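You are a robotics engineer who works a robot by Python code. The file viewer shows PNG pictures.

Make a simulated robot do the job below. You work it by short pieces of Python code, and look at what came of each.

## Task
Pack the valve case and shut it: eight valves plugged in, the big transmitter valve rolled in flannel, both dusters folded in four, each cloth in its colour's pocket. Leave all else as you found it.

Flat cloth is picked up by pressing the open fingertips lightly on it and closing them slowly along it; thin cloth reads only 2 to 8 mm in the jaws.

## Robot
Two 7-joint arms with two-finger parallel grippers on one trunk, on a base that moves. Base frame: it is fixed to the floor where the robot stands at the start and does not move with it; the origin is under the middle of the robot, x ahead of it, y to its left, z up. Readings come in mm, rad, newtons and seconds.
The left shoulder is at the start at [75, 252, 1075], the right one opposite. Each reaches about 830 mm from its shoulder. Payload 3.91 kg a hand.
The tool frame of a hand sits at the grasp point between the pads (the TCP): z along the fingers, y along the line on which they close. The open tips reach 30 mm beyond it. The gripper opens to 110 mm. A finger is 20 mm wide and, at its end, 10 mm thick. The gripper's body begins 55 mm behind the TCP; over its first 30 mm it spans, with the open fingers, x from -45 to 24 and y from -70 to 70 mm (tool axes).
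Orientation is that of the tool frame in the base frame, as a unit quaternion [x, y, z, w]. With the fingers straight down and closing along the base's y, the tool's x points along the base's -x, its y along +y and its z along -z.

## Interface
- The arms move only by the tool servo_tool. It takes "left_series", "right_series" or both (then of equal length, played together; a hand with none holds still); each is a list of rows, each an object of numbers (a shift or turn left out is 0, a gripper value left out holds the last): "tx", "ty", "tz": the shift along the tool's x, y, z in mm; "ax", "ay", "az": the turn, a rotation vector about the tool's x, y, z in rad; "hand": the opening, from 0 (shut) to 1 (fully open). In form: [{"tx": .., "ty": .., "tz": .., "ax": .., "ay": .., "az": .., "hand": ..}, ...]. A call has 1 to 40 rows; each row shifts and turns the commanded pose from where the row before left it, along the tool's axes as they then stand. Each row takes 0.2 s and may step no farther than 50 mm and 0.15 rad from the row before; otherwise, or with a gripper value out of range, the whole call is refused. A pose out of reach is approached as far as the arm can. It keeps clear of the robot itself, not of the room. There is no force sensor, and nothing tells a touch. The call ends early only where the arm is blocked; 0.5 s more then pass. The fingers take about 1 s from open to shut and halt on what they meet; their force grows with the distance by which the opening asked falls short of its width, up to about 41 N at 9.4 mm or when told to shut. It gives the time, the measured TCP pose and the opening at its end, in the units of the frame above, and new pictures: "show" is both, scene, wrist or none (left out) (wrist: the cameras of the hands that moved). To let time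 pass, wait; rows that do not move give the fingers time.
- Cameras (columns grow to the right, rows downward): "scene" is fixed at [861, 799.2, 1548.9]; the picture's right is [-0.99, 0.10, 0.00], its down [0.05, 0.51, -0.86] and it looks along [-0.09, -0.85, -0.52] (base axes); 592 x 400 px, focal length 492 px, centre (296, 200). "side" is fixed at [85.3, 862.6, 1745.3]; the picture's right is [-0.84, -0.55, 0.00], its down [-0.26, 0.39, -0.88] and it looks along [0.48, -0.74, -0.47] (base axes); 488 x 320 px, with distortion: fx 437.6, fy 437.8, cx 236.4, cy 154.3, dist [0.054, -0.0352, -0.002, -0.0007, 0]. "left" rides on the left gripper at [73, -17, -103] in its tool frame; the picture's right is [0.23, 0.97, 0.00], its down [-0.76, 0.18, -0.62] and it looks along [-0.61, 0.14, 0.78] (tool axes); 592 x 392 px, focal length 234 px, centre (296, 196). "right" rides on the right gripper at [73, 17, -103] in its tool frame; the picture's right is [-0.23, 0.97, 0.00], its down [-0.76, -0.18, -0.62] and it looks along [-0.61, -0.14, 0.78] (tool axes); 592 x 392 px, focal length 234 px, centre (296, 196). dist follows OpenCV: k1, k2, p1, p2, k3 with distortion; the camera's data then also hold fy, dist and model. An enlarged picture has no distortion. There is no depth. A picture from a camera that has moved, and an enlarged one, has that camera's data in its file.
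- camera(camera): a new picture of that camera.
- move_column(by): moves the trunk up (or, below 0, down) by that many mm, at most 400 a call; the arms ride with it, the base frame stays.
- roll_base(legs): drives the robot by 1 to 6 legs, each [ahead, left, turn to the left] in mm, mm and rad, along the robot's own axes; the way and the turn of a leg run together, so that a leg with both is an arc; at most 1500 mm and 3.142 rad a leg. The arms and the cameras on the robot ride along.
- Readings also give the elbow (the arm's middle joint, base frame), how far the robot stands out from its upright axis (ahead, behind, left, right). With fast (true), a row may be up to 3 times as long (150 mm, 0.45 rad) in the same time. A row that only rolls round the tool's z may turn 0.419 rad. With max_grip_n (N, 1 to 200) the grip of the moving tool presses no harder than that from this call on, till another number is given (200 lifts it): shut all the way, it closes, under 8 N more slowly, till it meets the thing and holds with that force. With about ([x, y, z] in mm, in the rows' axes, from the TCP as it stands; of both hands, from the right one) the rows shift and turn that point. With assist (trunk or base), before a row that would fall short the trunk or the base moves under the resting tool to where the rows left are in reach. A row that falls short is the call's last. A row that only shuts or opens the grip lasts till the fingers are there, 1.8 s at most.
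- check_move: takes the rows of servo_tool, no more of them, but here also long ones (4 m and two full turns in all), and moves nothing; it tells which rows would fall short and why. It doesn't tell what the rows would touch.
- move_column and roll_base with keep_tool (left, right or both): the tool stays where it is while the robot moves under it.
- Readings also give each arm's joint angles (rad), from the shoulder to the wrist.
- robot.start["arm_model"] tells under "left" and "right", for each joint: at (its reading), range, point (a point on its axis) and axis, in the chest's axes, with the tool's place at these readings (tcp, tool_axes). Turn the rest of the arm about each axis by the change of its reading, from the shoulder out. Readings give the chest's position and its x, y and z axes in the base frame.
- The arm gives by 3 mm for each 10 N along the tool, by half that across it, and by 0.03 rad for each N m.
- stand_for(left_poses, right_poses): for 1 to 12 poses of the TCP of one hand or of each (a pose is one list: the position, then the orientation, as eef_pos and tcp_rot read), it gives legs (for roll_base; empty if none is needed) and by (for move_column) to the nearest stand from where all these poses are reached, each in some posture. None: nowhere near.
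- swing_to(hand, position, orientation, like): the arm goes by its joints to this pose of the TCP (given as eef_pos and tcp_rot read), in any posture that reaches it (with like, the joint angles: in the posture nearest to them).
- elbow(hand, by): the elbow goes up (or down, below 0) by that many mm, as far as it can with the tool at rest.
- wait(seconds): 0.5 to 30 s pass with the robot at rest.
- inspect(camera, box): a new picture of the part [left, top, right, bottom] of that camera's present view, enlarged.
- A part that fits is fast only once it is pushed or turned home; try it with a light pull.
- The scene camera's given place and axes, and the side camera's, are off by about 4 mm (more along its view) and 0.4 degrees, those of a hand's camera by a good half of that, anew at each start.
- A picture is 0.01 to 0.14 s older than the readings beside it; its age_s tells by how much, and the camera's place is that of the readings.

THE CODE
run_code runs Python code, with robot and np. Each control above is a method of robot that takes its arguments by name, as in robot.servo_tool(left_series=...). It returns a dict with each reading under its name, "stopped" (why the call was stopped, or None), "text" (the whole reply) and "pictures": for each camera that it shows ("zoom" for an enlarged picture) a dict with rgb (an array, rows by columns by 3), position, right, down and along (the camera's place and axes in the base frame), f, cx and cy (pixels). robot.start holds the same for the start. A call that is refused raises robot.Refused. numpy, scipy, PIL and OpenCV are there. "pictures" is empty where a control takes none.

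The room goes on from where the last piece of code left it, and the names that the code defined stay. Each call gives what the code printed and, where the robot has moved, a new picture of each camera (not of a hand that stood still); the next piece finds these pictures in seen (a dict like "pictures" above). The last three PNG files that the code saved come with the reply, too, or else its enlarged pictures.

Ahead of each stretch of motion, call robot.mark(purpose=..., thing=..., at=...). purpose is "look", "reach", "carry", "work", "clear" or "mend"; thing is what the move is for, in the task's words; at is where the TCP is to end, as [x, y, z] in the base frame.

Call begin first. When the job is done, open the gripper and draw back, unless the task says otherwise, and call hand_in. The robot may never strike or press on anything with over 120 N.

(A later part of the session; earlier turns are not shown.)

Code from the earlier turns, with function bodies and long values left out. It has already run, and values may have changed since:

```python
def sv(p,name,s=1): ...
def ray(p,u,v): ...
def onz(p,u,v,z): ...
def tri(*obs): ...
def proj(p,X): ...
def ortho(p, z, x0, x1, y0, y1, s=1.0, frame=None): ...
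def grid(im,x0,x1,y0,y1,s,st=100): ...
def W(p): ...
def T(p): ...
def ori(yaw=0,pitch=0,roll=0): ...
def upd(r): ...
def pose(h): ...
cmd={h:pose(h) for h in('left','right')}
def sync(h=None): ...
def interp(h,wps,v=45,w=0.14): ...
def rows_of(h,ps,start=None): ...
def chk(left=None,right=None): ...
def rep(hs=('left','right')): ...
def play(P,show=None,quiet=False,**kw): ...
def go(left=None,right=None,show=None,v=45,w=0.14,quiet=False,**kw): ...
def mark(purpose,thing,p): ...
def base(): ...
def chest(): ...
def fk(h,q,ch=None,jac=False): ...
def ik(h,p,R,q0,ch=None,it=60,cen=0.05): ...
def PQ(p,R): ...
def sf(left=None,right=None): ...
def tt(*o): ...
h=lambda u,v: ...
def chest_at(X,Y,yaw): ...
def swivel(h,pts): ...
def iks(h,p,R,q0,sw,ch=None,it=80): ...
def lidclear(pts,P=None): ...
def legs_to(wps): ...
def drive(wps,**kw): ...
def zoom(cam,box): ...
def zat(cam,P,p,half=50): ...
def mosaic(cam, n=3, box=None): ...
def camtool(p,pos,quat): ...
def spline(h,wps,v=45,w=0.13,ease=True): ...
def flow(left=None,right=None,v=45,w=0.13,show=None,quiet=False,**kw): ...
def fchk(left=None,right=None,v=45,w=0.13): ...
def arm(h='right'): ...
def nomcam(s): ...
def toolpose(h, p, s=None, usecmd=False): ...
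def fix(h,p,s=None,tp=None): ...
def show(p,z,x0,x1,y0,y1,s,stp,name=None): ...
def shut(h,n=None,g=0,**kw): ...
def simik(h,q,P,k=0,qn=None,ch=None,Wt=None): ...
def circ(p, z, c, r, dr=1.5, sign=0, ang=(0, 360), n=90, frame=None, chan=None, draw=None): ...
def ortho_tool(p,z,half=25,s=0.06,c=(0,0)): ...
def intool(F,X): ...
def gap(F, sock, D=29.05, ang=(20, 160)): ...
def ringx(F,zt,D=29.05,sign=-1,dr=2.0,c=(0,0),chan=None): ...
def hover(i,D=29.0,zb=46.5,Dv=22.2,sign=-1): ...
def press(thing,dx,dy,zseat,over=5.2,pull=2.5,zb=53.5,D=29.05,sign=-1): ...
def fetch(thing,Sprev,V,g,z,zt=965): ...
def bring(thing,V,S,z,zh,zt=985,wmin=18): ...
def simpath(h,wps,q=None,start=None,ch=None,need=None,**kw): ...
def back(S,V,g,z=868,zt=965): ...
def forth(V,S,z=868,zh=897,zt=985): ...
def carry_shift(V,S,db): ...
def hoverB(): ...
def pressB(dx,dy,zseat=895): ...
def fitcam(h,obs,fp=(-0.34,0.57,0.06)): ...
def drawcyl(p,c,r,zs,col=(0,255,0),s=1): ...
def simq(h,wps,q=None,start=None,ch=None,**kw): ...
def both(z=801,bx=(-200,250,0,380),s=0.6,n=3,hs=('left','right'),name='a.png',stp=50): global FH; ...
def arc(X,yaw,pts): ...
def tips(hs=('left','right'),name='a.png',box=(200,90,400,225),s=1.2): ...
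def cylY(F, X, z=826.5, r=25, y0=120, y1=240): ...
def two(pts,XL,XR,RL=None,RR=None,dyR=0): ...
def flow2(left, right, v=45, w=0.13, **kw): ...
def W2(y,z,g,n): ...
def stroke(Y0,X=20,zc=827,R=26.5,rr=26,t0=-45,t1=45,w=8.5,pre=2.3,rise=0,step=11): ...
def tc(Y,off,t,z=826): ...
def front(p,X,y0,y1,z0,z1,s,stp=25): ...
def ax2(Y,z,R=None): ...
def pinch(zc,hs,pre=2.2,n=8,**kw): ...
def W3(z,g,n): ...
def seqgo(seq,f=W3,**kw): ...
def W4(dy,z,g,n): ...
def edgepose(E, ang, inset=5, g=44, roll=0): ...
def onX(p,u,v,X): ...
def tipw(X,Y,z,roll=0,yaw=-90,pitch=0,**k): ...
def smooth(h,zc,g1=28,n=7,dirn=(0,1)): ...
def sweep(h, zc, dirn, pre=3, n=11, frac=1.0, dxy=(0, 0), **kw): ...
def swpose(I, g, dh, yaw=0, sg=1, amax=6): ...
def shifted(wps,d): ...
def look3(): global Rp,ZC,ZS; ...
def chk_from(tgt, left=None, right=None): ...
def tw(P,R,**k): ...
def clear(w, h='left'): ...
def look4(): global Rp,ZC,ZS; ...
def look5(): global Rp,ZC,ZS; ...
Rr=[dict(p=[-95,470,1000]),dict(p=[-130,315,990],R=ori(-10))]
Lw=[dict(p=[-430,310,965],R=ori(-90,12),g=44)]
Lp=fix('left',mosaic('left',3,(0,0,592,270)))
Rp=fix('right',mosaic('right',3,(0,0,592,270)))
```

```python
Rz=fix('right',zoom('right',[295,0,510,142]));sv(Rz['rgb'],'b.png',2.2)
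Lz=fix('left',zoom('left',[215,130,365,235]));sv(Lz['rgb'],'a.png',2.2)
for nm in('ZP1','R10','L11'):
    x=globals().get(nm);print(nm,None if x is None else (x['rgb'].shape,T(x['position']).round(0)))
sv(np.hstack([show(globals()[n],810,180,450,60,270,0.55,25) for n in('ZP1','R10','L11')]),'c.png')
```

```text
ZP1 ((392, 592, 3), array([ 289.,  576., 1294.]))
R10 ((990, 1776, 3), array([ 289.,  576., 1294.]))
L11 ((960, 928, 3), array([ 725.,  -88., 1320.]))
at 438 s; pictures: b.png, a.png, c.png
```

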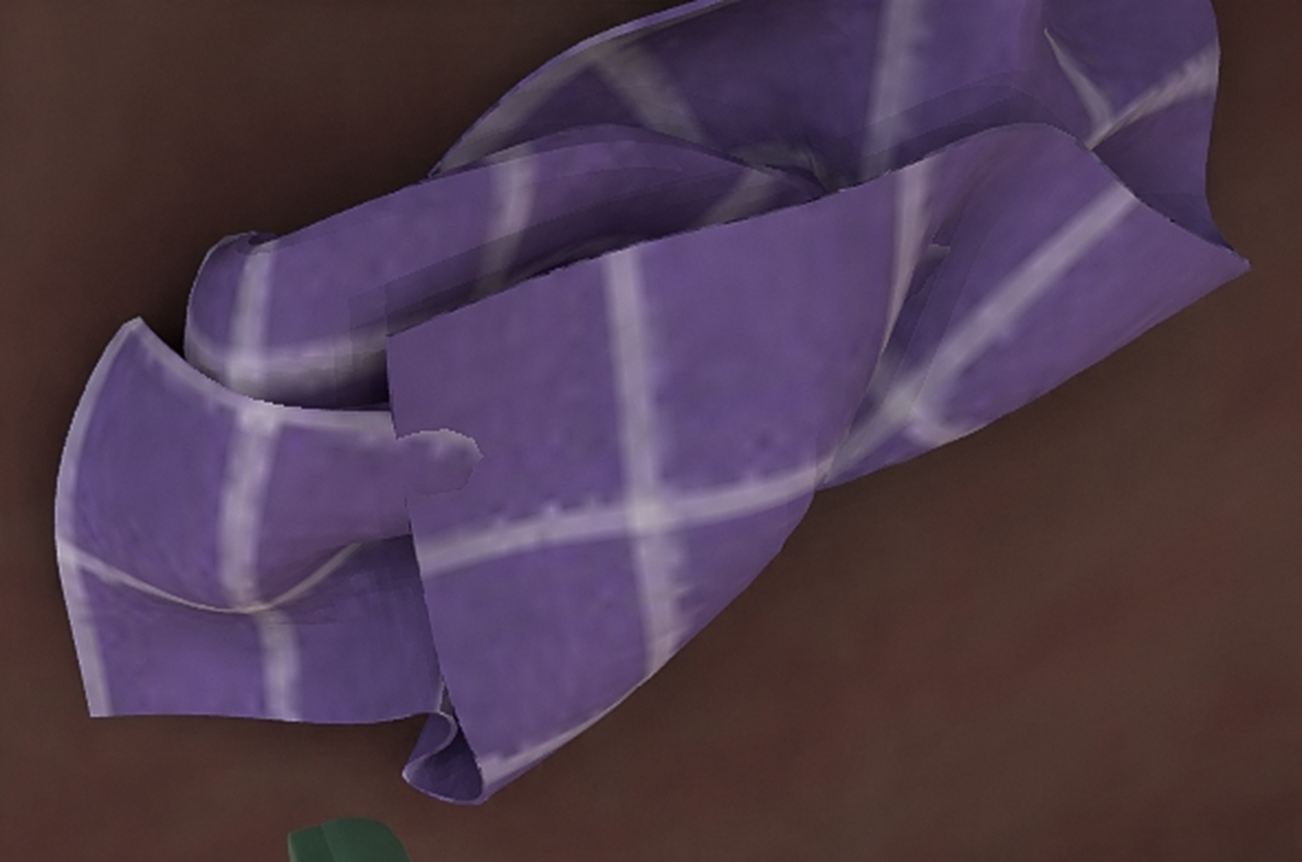

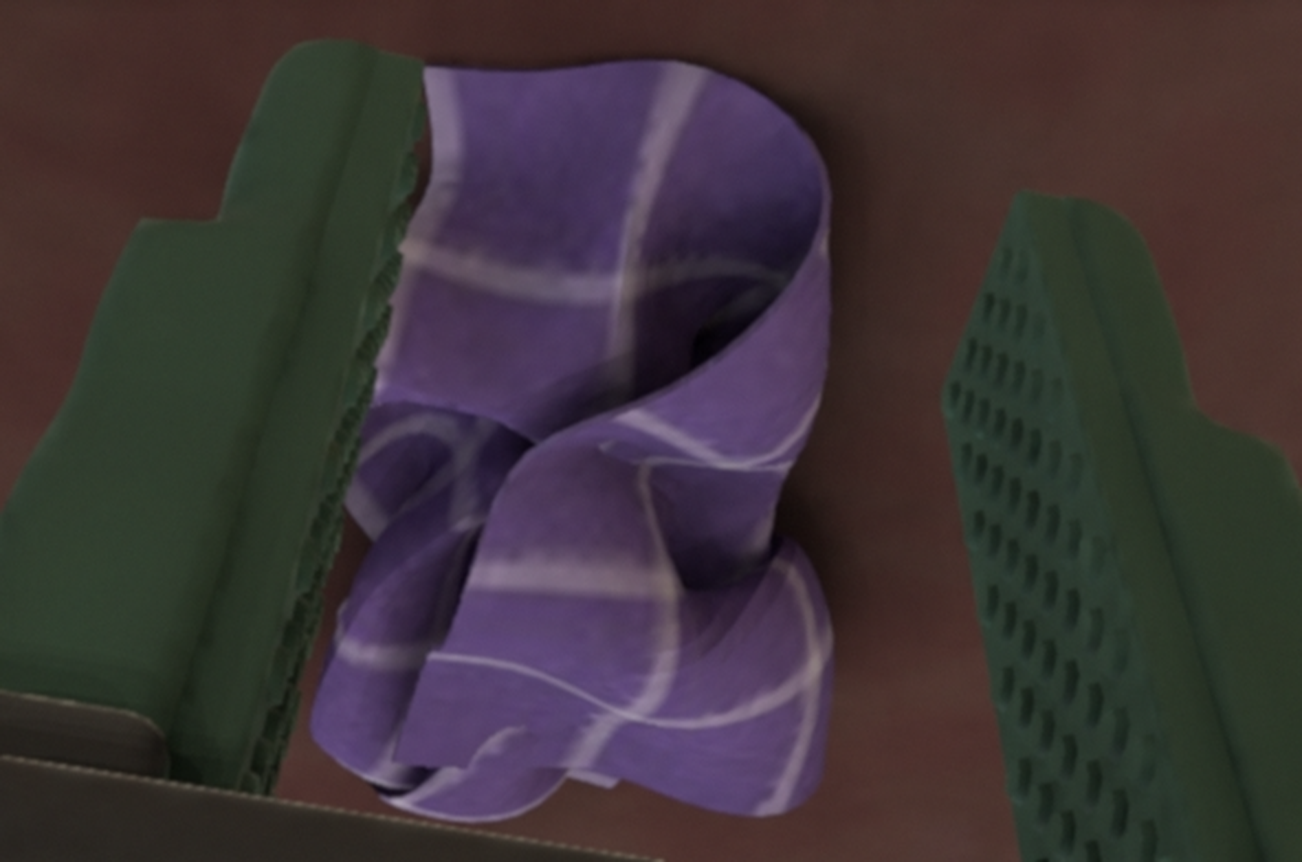

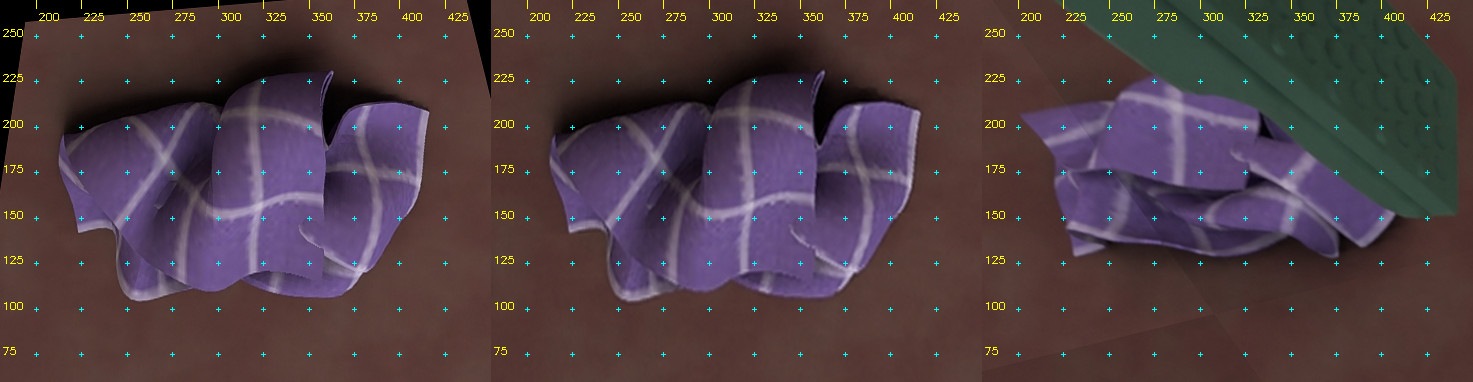

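```python
k=2.2
for nm,b_,a in[('C2',(388,337),(393,762)),('edge s1',(620,249),(430,655)),('cross',(645,515),(638,715)),('edge2 s1',(421,558),(575,765)),('edge s2',(915,165),(470,572)),('edge s3',(1128,190),(620,410)),('C1',(92,715),(615,787)),('tipL',(1250,265),(828,180))]:
    print(nm,tt((Rz,b_[0]/k,b_[1]/k),(Lz,a[0]/k,a[1]/k)))
print('C3',T(onz(Lz,424/k,68/k,802)))
print('C1',T(onz(Rz,92/k,715/k,802)))
Rw=fix('right',robot.camera(camera='right')['pictures']['right'])
print('table edge',[T(onz(Rw,u,v,800)).round(0) for u,v in[(0,67),(90,0),(0,125),(130,260)]])
```

```text
C2 (array([350.3, 149.8, 845.5]), [0.0, 0.0])
edge s1 (array([315.6, 152.6, 843.9]), [0.0, 0.0])
cross (array([318.2, 191.2, 847.3]), [0.6, 0.6])
edge2 s1 (array([351.8, 185.5, 838.5]), [0.3, 0.3])
edge s2 (array([279. , 156.4, 852.5]), [0.4, 0.4])
edge s3 (array([245.7, 174.3, 842.2]), [0.6, 0.6])
C1 (array([416.8, 203. , 800.2]), [0.2, 0.2])
tipL (array([213. , 199.6, 818.1]), [1.8, 1.8])
C3 [220.1 134.6 802. ]
C1 [416.6 202.1 802. ]
table edge [array([716.,  12., 800.]), array([572.,  11., 800.]), array([791.,  53., 800.]), array([864., 333., 800.])]
at 438 s; pictures: none, as the robot has not moved
```

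```python
for nm,b_,a in[('fold stripe top',(518,160),(342,645)),('fold stripe low',(490,280),(420,655)),('poke',(478,455),(520,732)),('C1 turn',(135,320),(385,800)),('fold end',(250,250),(380,775))]:
    print(nm,tt((Rz,b_[0]/k,b_[1]/k),(Lz,a[0]/k,a[1]/k)))
sv(show(Rp,800,500,1000,-50,450,0.8,50),'a.png')
for lean in(45,55,65):
    R=ori(-90,0,-lean);d=R[:,2];c=np.array([333,151,845.])+17*d
    w=[tw(c-70*d+[20,0,15],R,g=26),tw(c-35*d,R),tw(c,R)]
    print(lean,c.round(0),clear(w[-1],'right')[2],end=' ');fchk(right=w)
```

```text
fold stripe top (array([325.9, 136.7, 837.6]), [0.1, 0.1])
fold stripe low (array([331.6, 151.2, 832.8]), [0.1, 0.1])
poke (array([340. , 172.8, 840.8]), [0.2, 0.2])
C1 turn (array([385.3, 142.3, 831.5]), [7.7, 7.7])
fold end (array([366.1, 140. , 837.6]), [8.0, 8.0])
45 [333. 163. 833.] 44 15 rows: right hand would fall short: row 8 (row 8: joint 4 at its end (1 is at the shoulder); short by 5.0 mm and 0.07 rad; another posture of the arm reaches the last pose; with assist the robot looks for a place from which the rows are in reach)
55 [333. 165. 835.] 27 16 rows: right hand would fall short: row 6, 7, 8, 9, 10, 11, 12, 13 (row 6: joint 4 at its end (1 is at the shoulder); short by 6.0 mm and 0.07 rad; another posture of the arm reaches the last pose; with assist the robot looks for a place from which the rows are in reach)
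65 [333. 166. 838.] 10 17 rows: right hand would fall short: row 6, 7, 8, 9, 10, 11, 12, 13, 14 (row 6: joint 4 at its end (1 is at the shoulder); short by 11.0 mm and 0.122 rad; another posture of the arm reaches the last pose; with assist the robot looks for a place from which the rows are in reach)
at 438 s; pictures: scene, side, a.png
```

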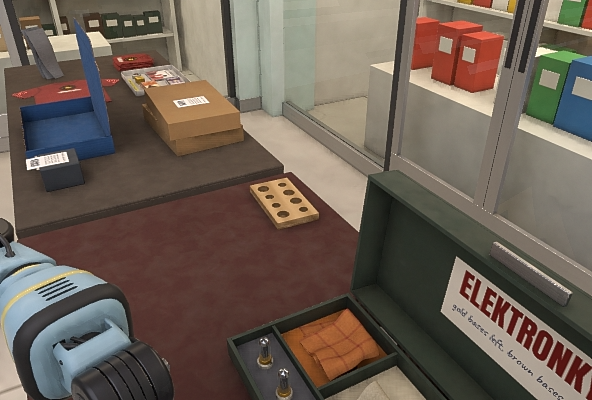

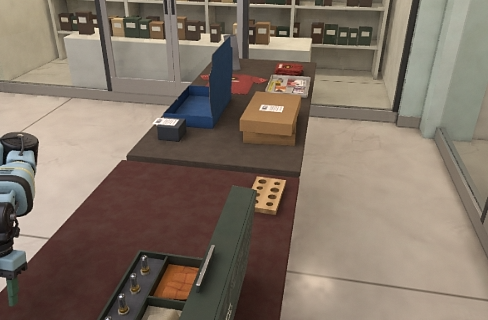

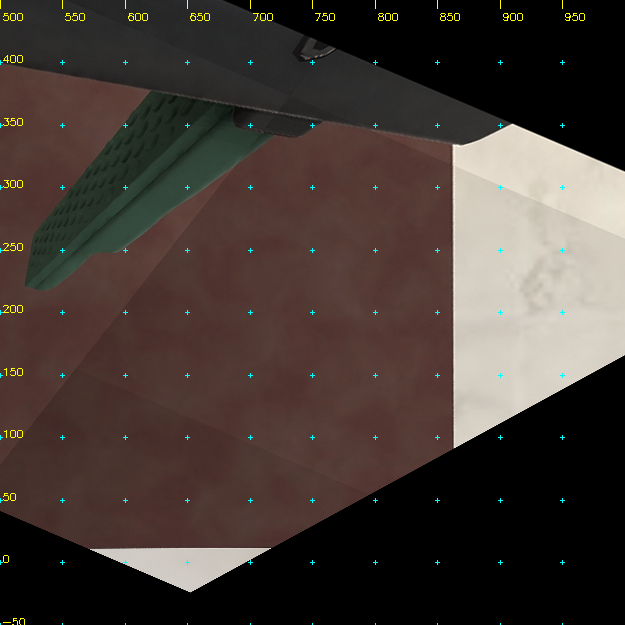

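```python
lean=48;R=ori(-90,0,-lean);d=R[:,2];n_=R[:,1];print(d,n_)
E=np.array([333,151,840.]);G=28
def lowf(s,g): return tw(E+s*d+n_*g/2,R,g=g)   # lower finger's inner edge s beyond the flap's edge
w=[dict(p=[380,160,945],R=ori(-55,0,-20),g=40),dict(lowf(-16,G),p=lowf(-16,G)['p']+[5,8,22]),dict(lowf(-14,G),v=12)]
ok=fchk(right=w+[lowf(18,G)]);print(lowf(18,G)['p'])
if ok:
    mark('reach','purple duster',lowf(18,0)['p'])
    flow(right=w,v=28,w=0.14)
    Rz=fix('right',zoom('right',[190,60,420,212]));sv(Rz['rgb'],'b.png',1.8)
    Lz=fix('left',zoom('left',[215,130,365,235]));sv(Lz['rgb'],'a.png',1.8)
```

```text
[-0.   0.7 -0.7] [-0.   0.7  0.7]
17 rows: every row is in reach
[333.  151.5 858.4]
t 441.3
right [334.2 127.5 880.1] err [ 1.2 -0.2  0.3] rot err [ 0.1 -0.   0.2] open 28.0 q [1.5, 0.15, -2.17, 2.15, -2.86, 1.78, 0.67] elb [ 578.5  137.7 1121.7]
at 441 s; pictures: scene, right, side, b.png, a.png
```

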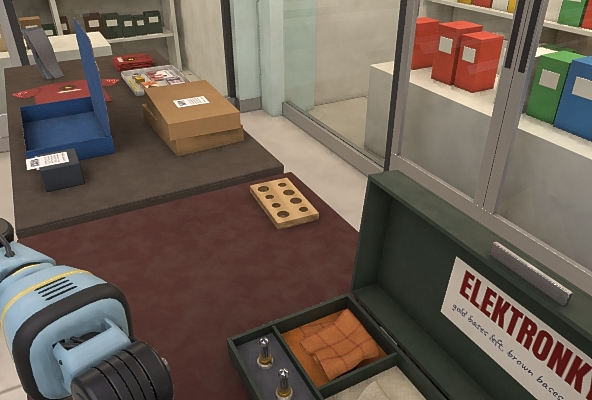

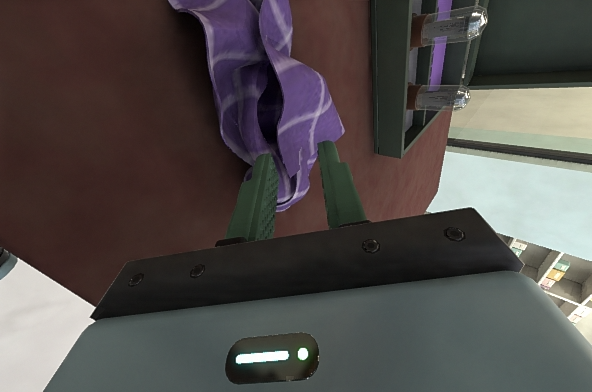

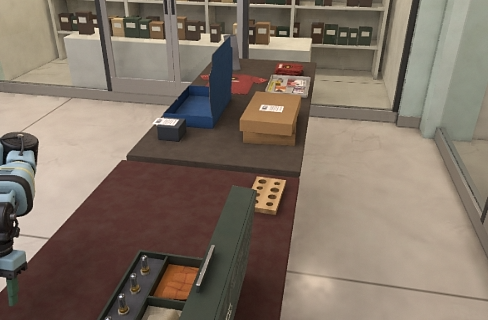

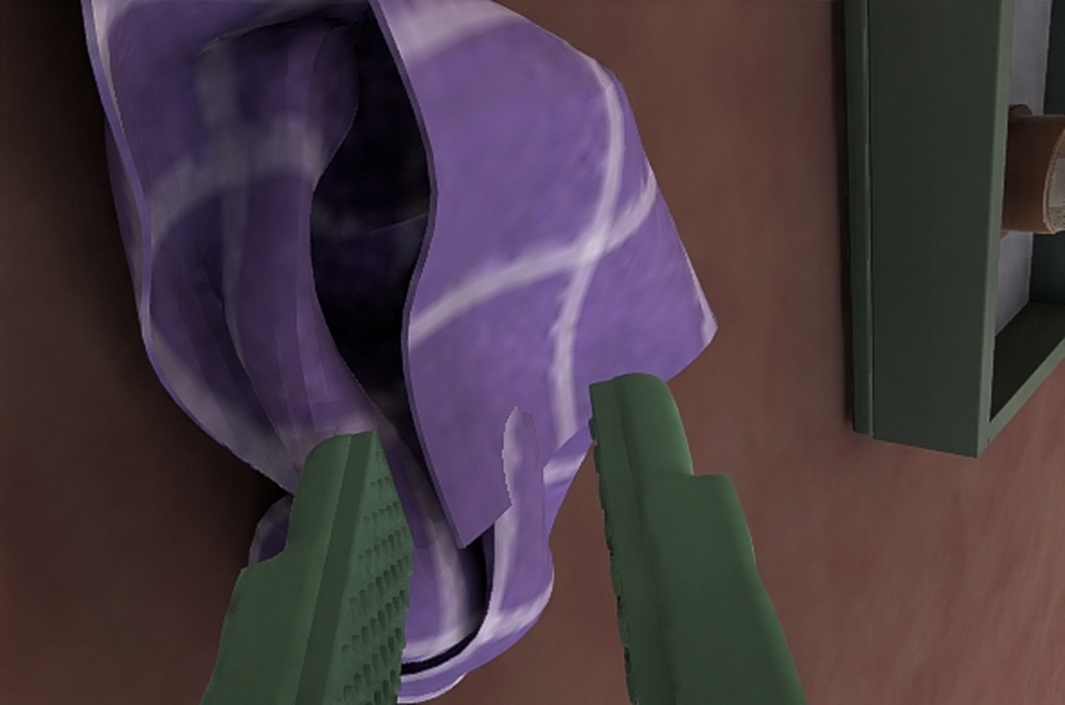

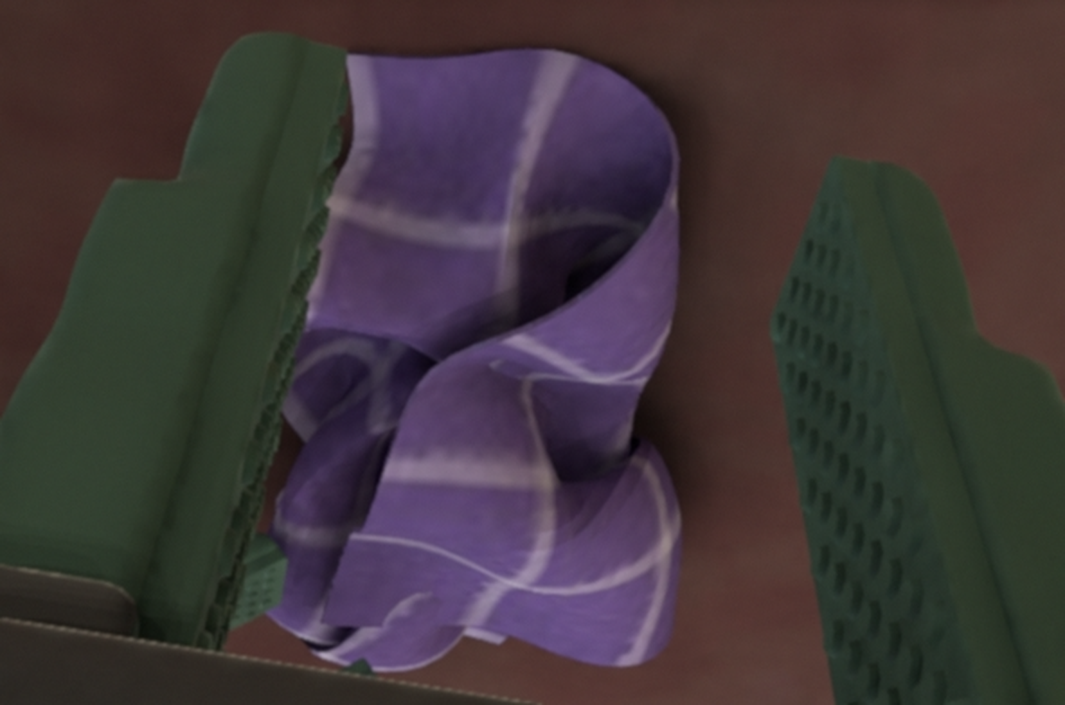

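```python
E=np.array([326,151,839.3])
flow(right=[dict(lowf(-6,G),v=8),dict(lowf(15,G),v=7)])
Rz=fix('right',zoom('right',[220,90,380,196]));sv(Rz['rgb'],'b.png',1.8)
Lz=fix('left',zoom('left',[235,170,335,235]));sv(Lz['rgb'],'a.png',1.6)
```

```text
t 442.7
right [326.4 149.6 860.3] err [0.4 0.4 0.6] rot err [ 0.1 -0.   0.2] open 28.0 q [1.54, 0.11, -2.22, 2.05, -2.83, 1.67, 0.71] elb [ 563.3  139.4 1133.2]
at 443 s; pictures: scene, right, side, b.png, a.png
```

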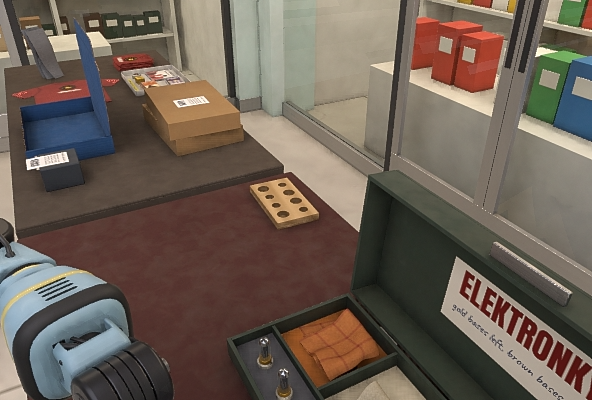

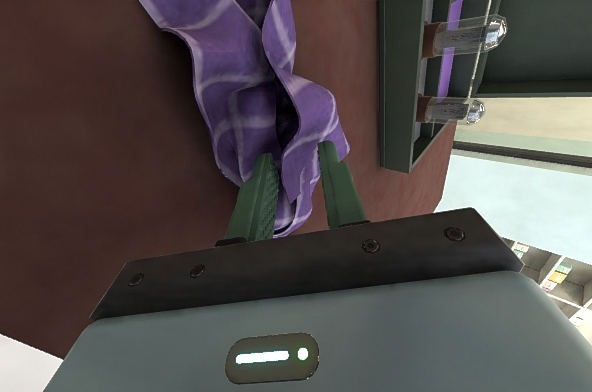

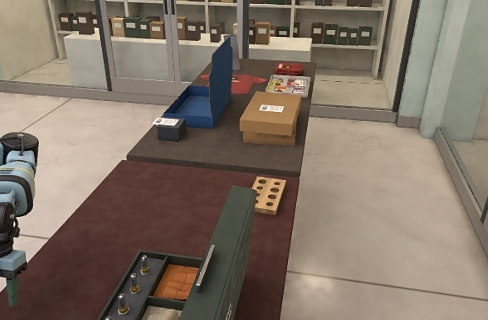

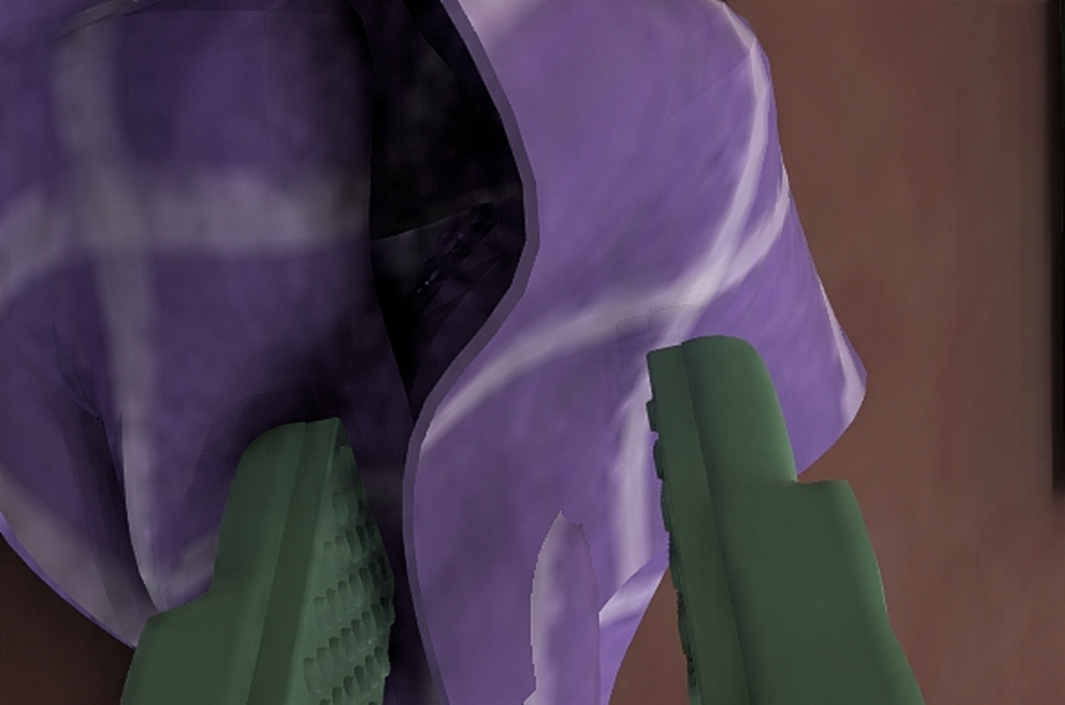

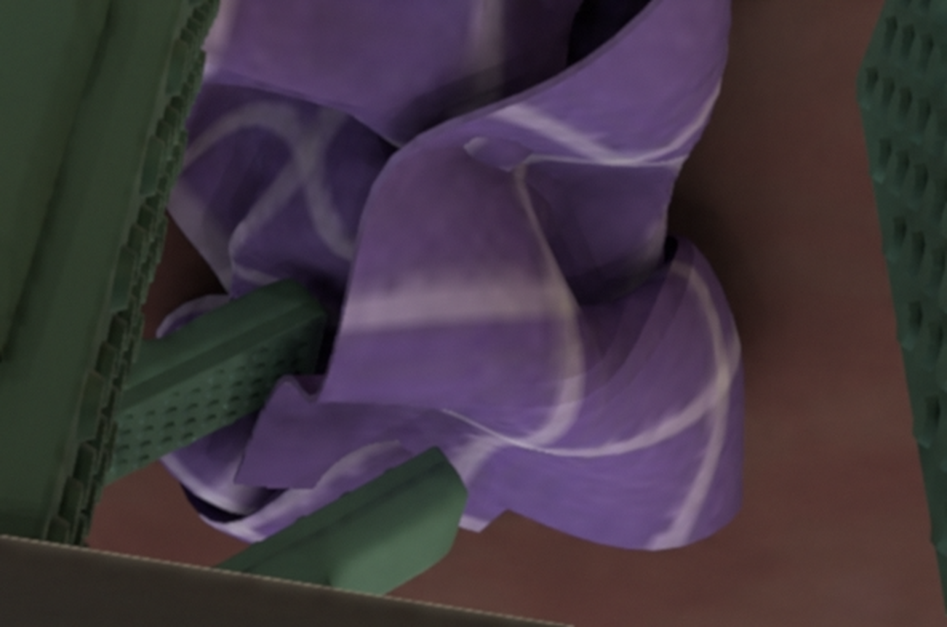

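```python
Rz2=fix('right',zoom('right',[240,140,360,220]));sv(Rz2['rgb'],'b.png',1.6)
def intool(h,P):
    p,R=pose(h);return (R.T@(np.array(P)-p)-[0,0,30]).round(1)
for a in[(322,400),(290,380)]:
    X,e=tt((Rz,425/1.8,440/1.8),(Lz,a[0]/1.6,a[1]/1.6));print(X,e,intool('right',X))
```

```text
[315.8 161.2 843.6] [1.5, 1.5] [ 10.6  -4.7 -10.2]
[312.  156.8 846. ] [0.8, 0.8] [ 14.4  -5.8 -15.1]
at 443 s; pictures: b.png
```

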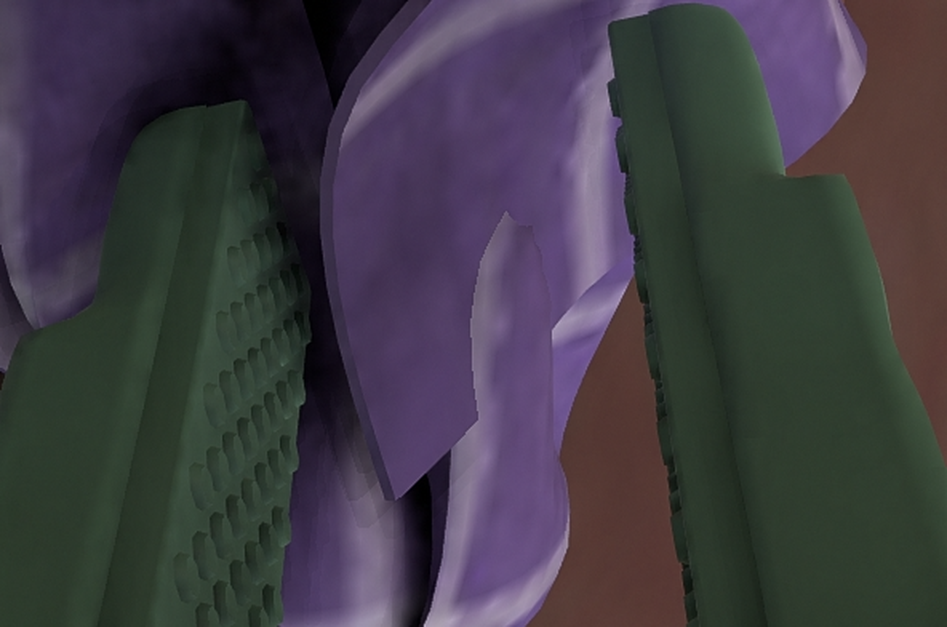

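```python
p,R=cmd['right'];n_=R[:,1]
P=[(p-n_*5*s,R,G*(1-s)/110) for s in(0.25,0.5,0.75,1,1,1,1)]
play({'right':P})
mark('carry','purple duster',[345,190,960])
flow(right=[tipw(328,168,860,roll=-45,v=10),tipw(340,185,930,roll=-15,v=16)],w=0.1)
Rz=fix('right',zoom('right',[160,20,460,218]));sv(Rz['rgb'],'b.png',1.6)
Lz=fix('left',zoom('left',[205,120,385,240]));sv(Lz['rgb'],'a.png',1.6)
```

```text
t 444.2
right [326.  146.3 857.1] err [0.  0.4 1.1] rot err [-0.2 -0.1  0.2] open 2.1 q [1.53, 0.1, -2.22, 2.05, -2.84, 1.68, 0.72] elb [ 563.5  139.5 1125.7]
t 446.7
right [340.9 178.1 959.6] err [0.9 0.8 0.6] rot err [-0.4 -0.1  0. ] open 2.4 q [1.77, 0.34, -1.84, 2.05, -1.98, 1.39, 0.21] elb [ 637.4  147.5 1218.4]
at 447 s; pictures: scene, right, side, b.png, a.png
```

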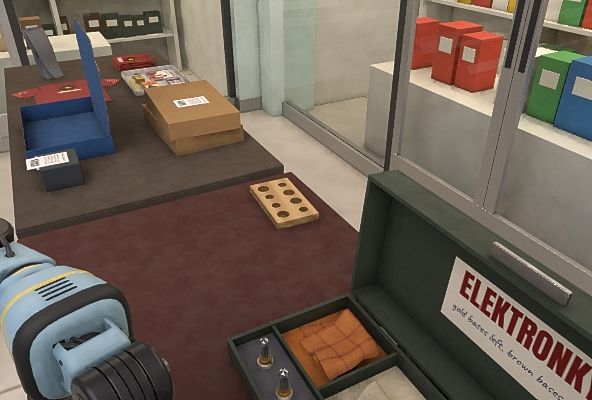

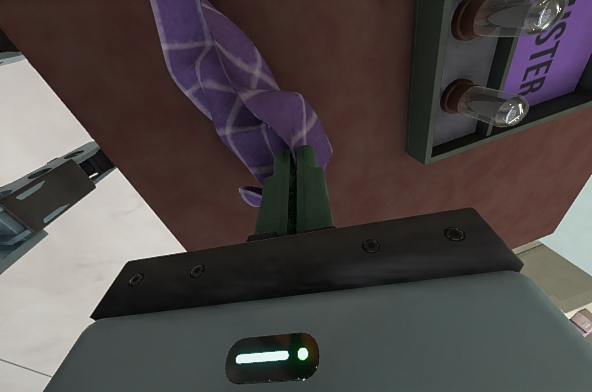

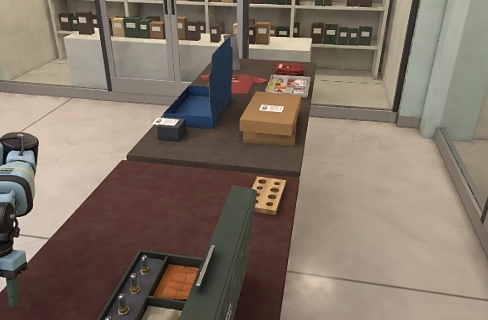

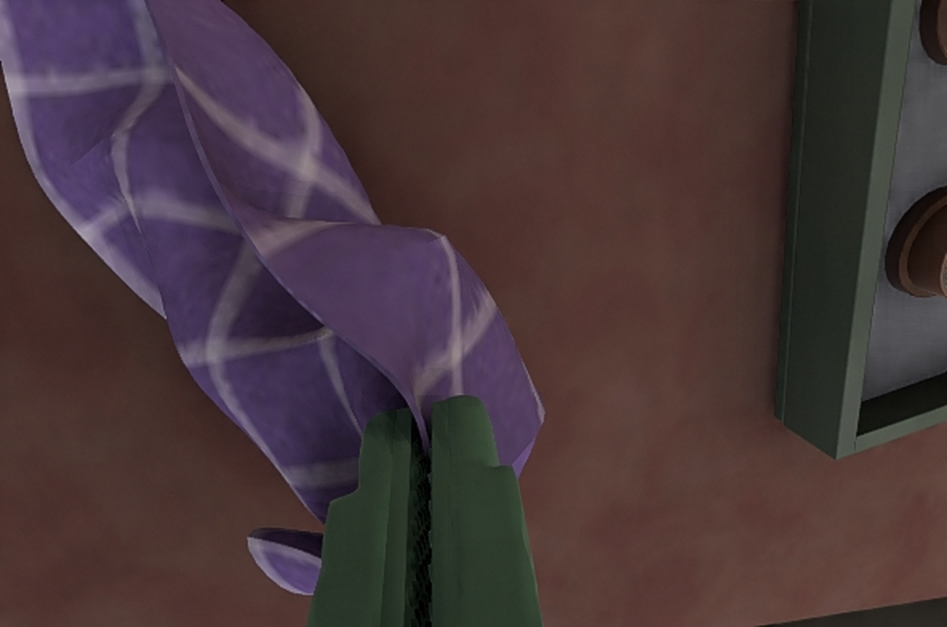

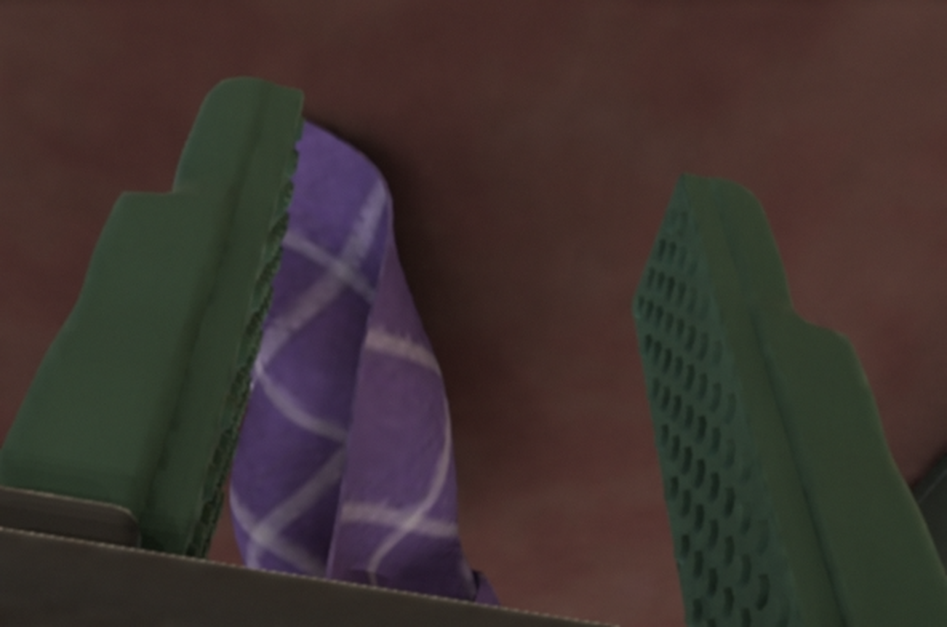

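```python
mark('carry','purple duster',[385,200,1205])
Rr=[tipw(360,195,1050,roll=-3),tipw(385,200,1175,roll=0)]
Lw=[tipw(170,180,950,pitch=45,g=50),tipw(215,195,965,pitch=80,g=56)]
assert fchk(left=Lw,right=Rr)
flow2(Lw,Rr,v=22,w=0.11)
Lp=fix('left',mosaic('left',2,(0,0,592,270)));sv(Lp['rgb'],'a.png',1)
Rp=fix('right',mosaic('right',2,(0,0,592,270)));sv(Rp['rgb'],'b.png',1)
```

```text
11 rows: every row is in reach
t 450.1
left [184.1 195.  971.3] err [-1.4  0.   1.1] rot err [ 0.2 -0.5 -0.1] open 56.0 q [0.8, 0.9, -0.97, 1.81, 2.4, -0.8, -1.56] elb [-196.2  -41.  1055.7]
right [ 384.7  200.5 1205. ] err [-0.3  0.5  0. ] rot err [-0.1 -0.3  0.3] open 2.4 q [2.11, 0.46, -1.47, 1.81, -1.24, 1.74, -0.18] elb [ 678.3  117.3 1333.8]
at 451 s; pictures: scene, right, left, side, a.png, b.png
```

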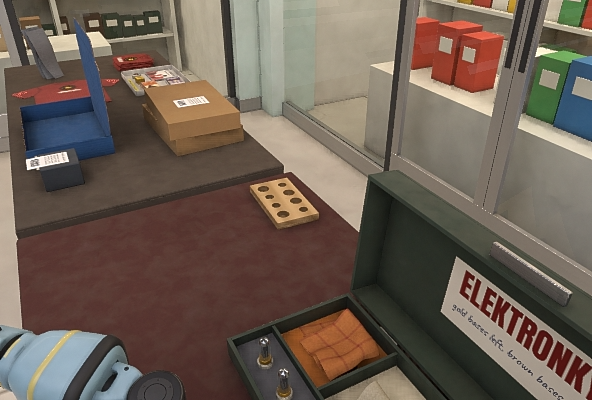

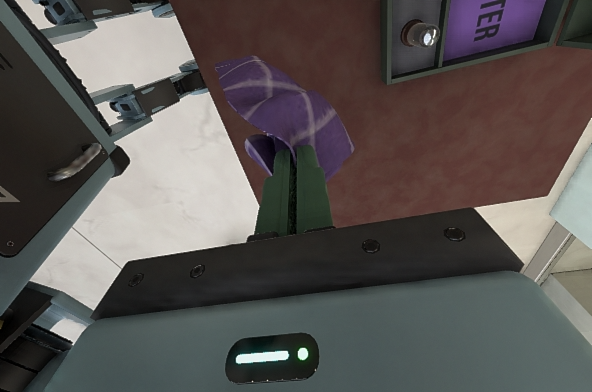

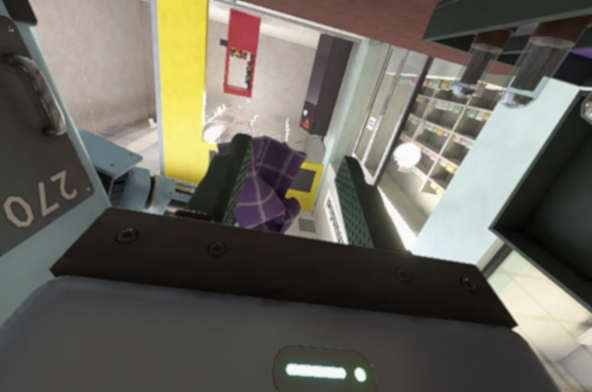

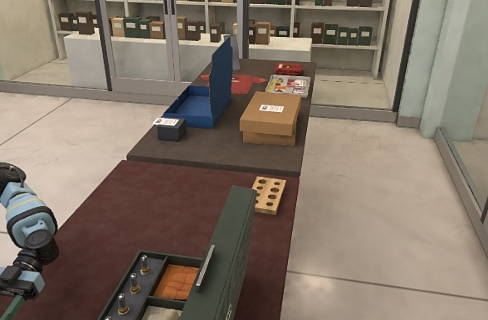

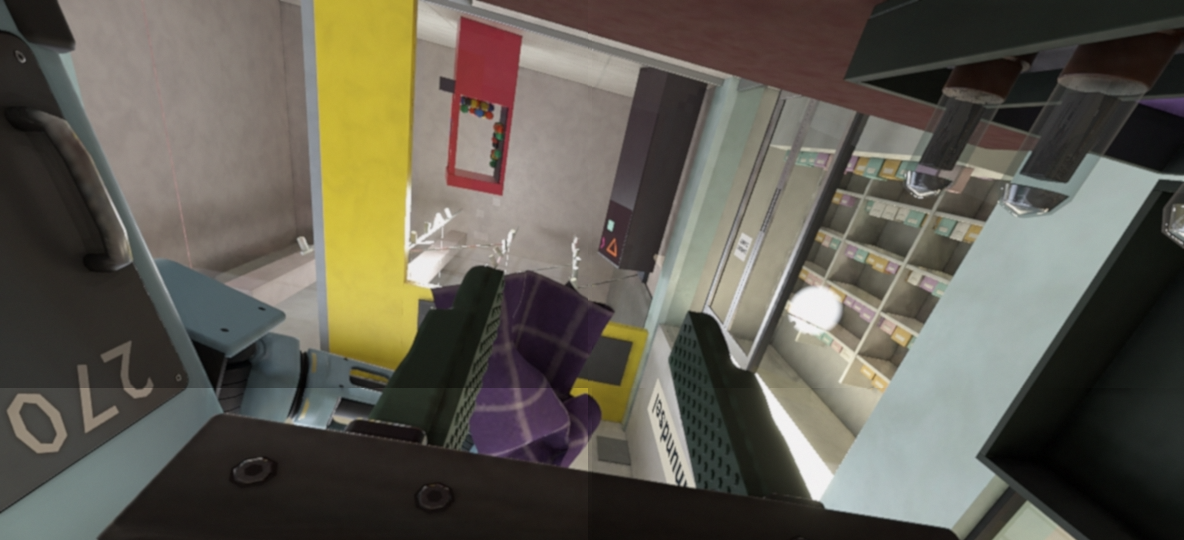

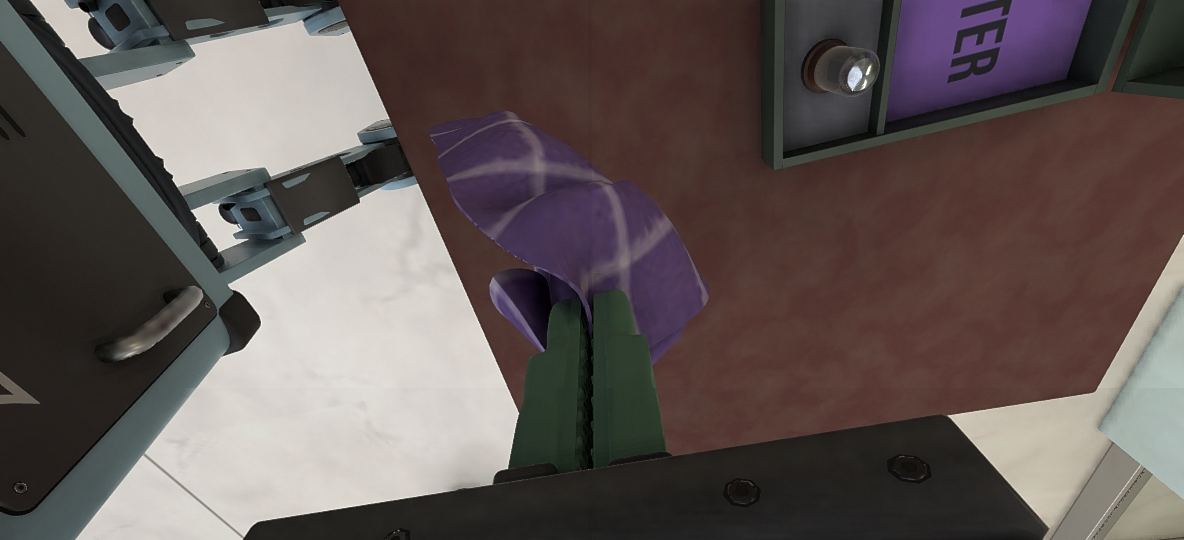

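```python
for u,v in[(530,272),(612,310),(432,290),(600,420)]: print([onX(Lp,u,v,X).round(0) for X in(350,385,420)])
Lz=fix('left',zoom('left',[205,125,365,240]));im=Lz['rgb'].astype(float)
sv((255*(im/255)**0.6).astype(np.uint8)[::-1,::-1].copy(),'a.png',2)
Rz=fix('right',zoom('right',[195,45,395,195]));im=Rz['rgb'].astype(float)
sv((255*(im/255)**0.7).astype(np.uint8),'b.png',2)
```

```text
[array([350., 168., 995.]), array([ 385.,  167., 1005.]), array([ 420.,  166., 1014.])]
[array([ 350.,  221., 1007.]), array([ 385.,  227., 1019.]), array([ 420.,  232., 1030.])]
[array([ 350.,  113., 1018.]), array([ 385.,  105., 1030.]), array([ 420.,   97., 1043.])]
[array([ 350.,  233., 1087.]), array([ 385.,  239., 1109.]), array([ 420.,  246., 1130.])]
at 451 s; pictures: a.png, b.png
```

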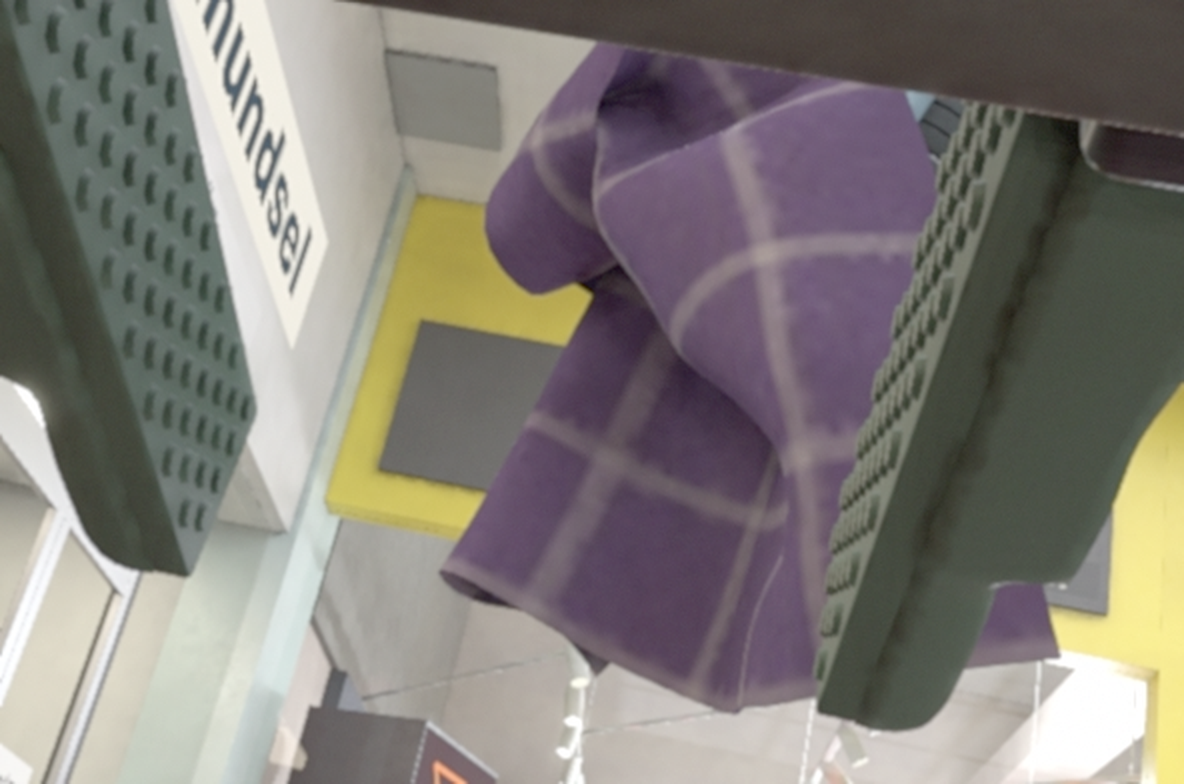

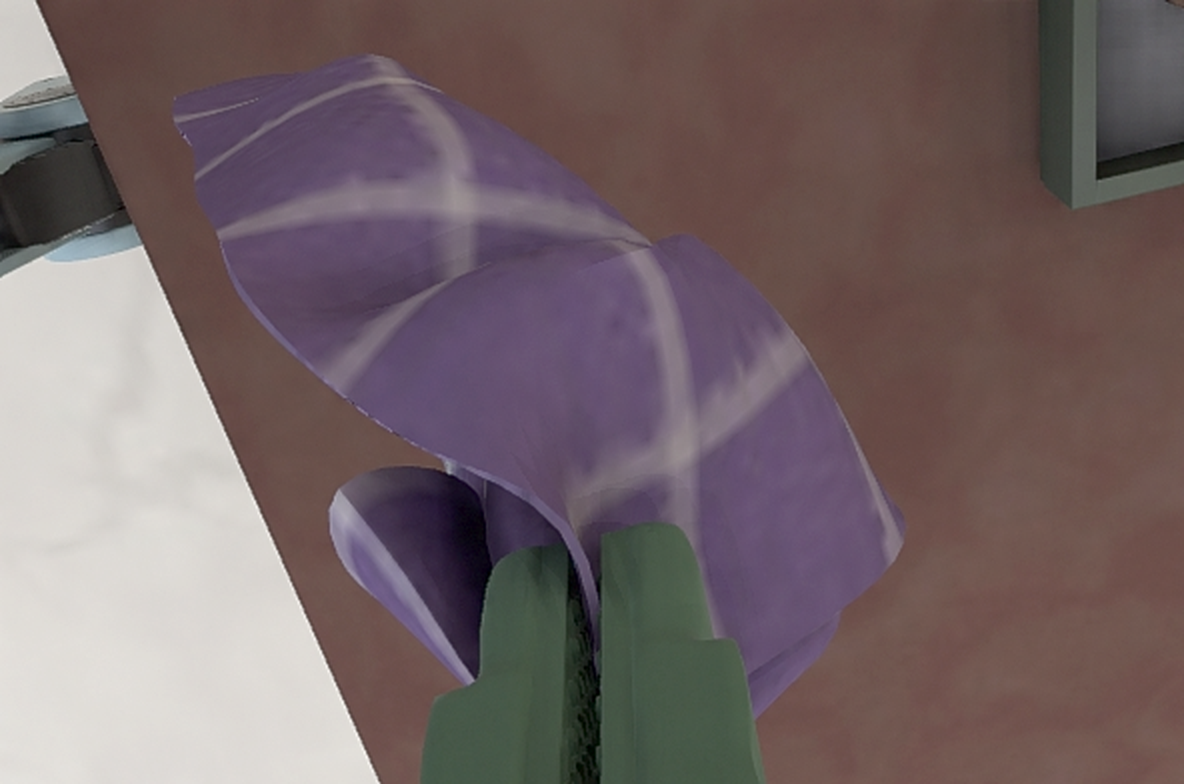

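```python
H_,W_=Lz['rgb'].shape[:2]
def fl(u,v,k=2): return (W_-u/k,H_-v/k)
for b_ in[(175,100),(180,130),(195,175)]:
    print(tt((Lz,*fl(1058,655)),(Rz,b_[0]/2,b_[1]/2)))
print('cross s3/1',tt((Lz,*fl(765,250)),(Rz,457/2,200/2)))
print('cross s4/1',tt((Lz,*fl(795,452)),(Rz,400/2,82/2)))
print('cross s3/2',tt((Lz,*fl(680,345)),(Rz,640/2,240/2)))
for v in[(220,238),(195,175),(175,120)]:
    print([T(onz(Rz,v[0]/2,v[1]/2,z)).round(0) for z in(1100,1060,1020)])
```

```text
(array([ 335.9,  117.1, 1011.2]), [0.3, 0.3])
(array([ 341.2,  116.1, 1013. ]), [0.5, 0.5])
(array([ 349.6,  115.2, 1015.5]), [1.6, 1.6])
cross s3/1 (array([ 352.6,  179.1, 1088.5]), [3.5, 3.5])
cross s4/1 (array([ 339.8,  167.3, 1039.7]), [3.1, 3.1])
cross s3/2 (array([ 370. ,  200. , 1073.1]), [10.6, 10.6])
[array([ 347.,  146., 1100.]), array([ 355.,  132., 1060.]), array([ 362.,  118., 1020.])]
[array([ 338.,  146., 1100.]), array([ 344.,  132., 1060.]), array([ 349.,  118., 1020.])]
[array([ 330.,  146., 1100.]), array([ 334.,  132., 1060.]), array([ 339.,  119., 1020.])]
at 451 s; pictures: none, as the robot has not moved
```

```python
mark('reach','purple duster',[285,200,1033])
RLg=ori(-60,75)
Rr=[tipw(385,200,1175,yaw=-150)]
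Lw=[tw([252,182,1042],RLg,g=50)]
assert fchk(left=Lw+[tw([310,215,1025],RLg)],right=Rr)
flow2(Lw,Rr,v=18,w=0.1)
robot.wait(seconds=0.5)
def gam(im,g=0.65): return (255*(im/255.)**g).astype(np.uint8)
Lz=fix('left',zoom('left',[190,90,400,229]));sv(gam(Lz['rgb']),'a.png',1.8)
Rz=fix('right',zoom('right',[170,20,400,172]));sv(gam(Rz['rgb']),'b.png',1.8)
```

```text
10 rows: every row is in reach
t 453.6
left [ 227.4  168.  1049.8] err [0.5 0.5 0. ] rot err [ 0.1 -0.2  0.1] open 50.3 q [1.95, 0.91, -2.3, 2.4, 2.41, 0.52, -1.07] elb [-201.1   44.1 1250.1]
right [ 385.3  200.9 1205.1] err [0.3 0.9 0.1] rot err [-0.   0.1  0.1] open 2.4 q [2.22, 0.47, -1.59, 1.82, -1.17, 1.64, 0.83] elb [ 679.9  106.8 1360.6]
at 455 s; pictures: scene, right, left, side, a.png, b.png
```

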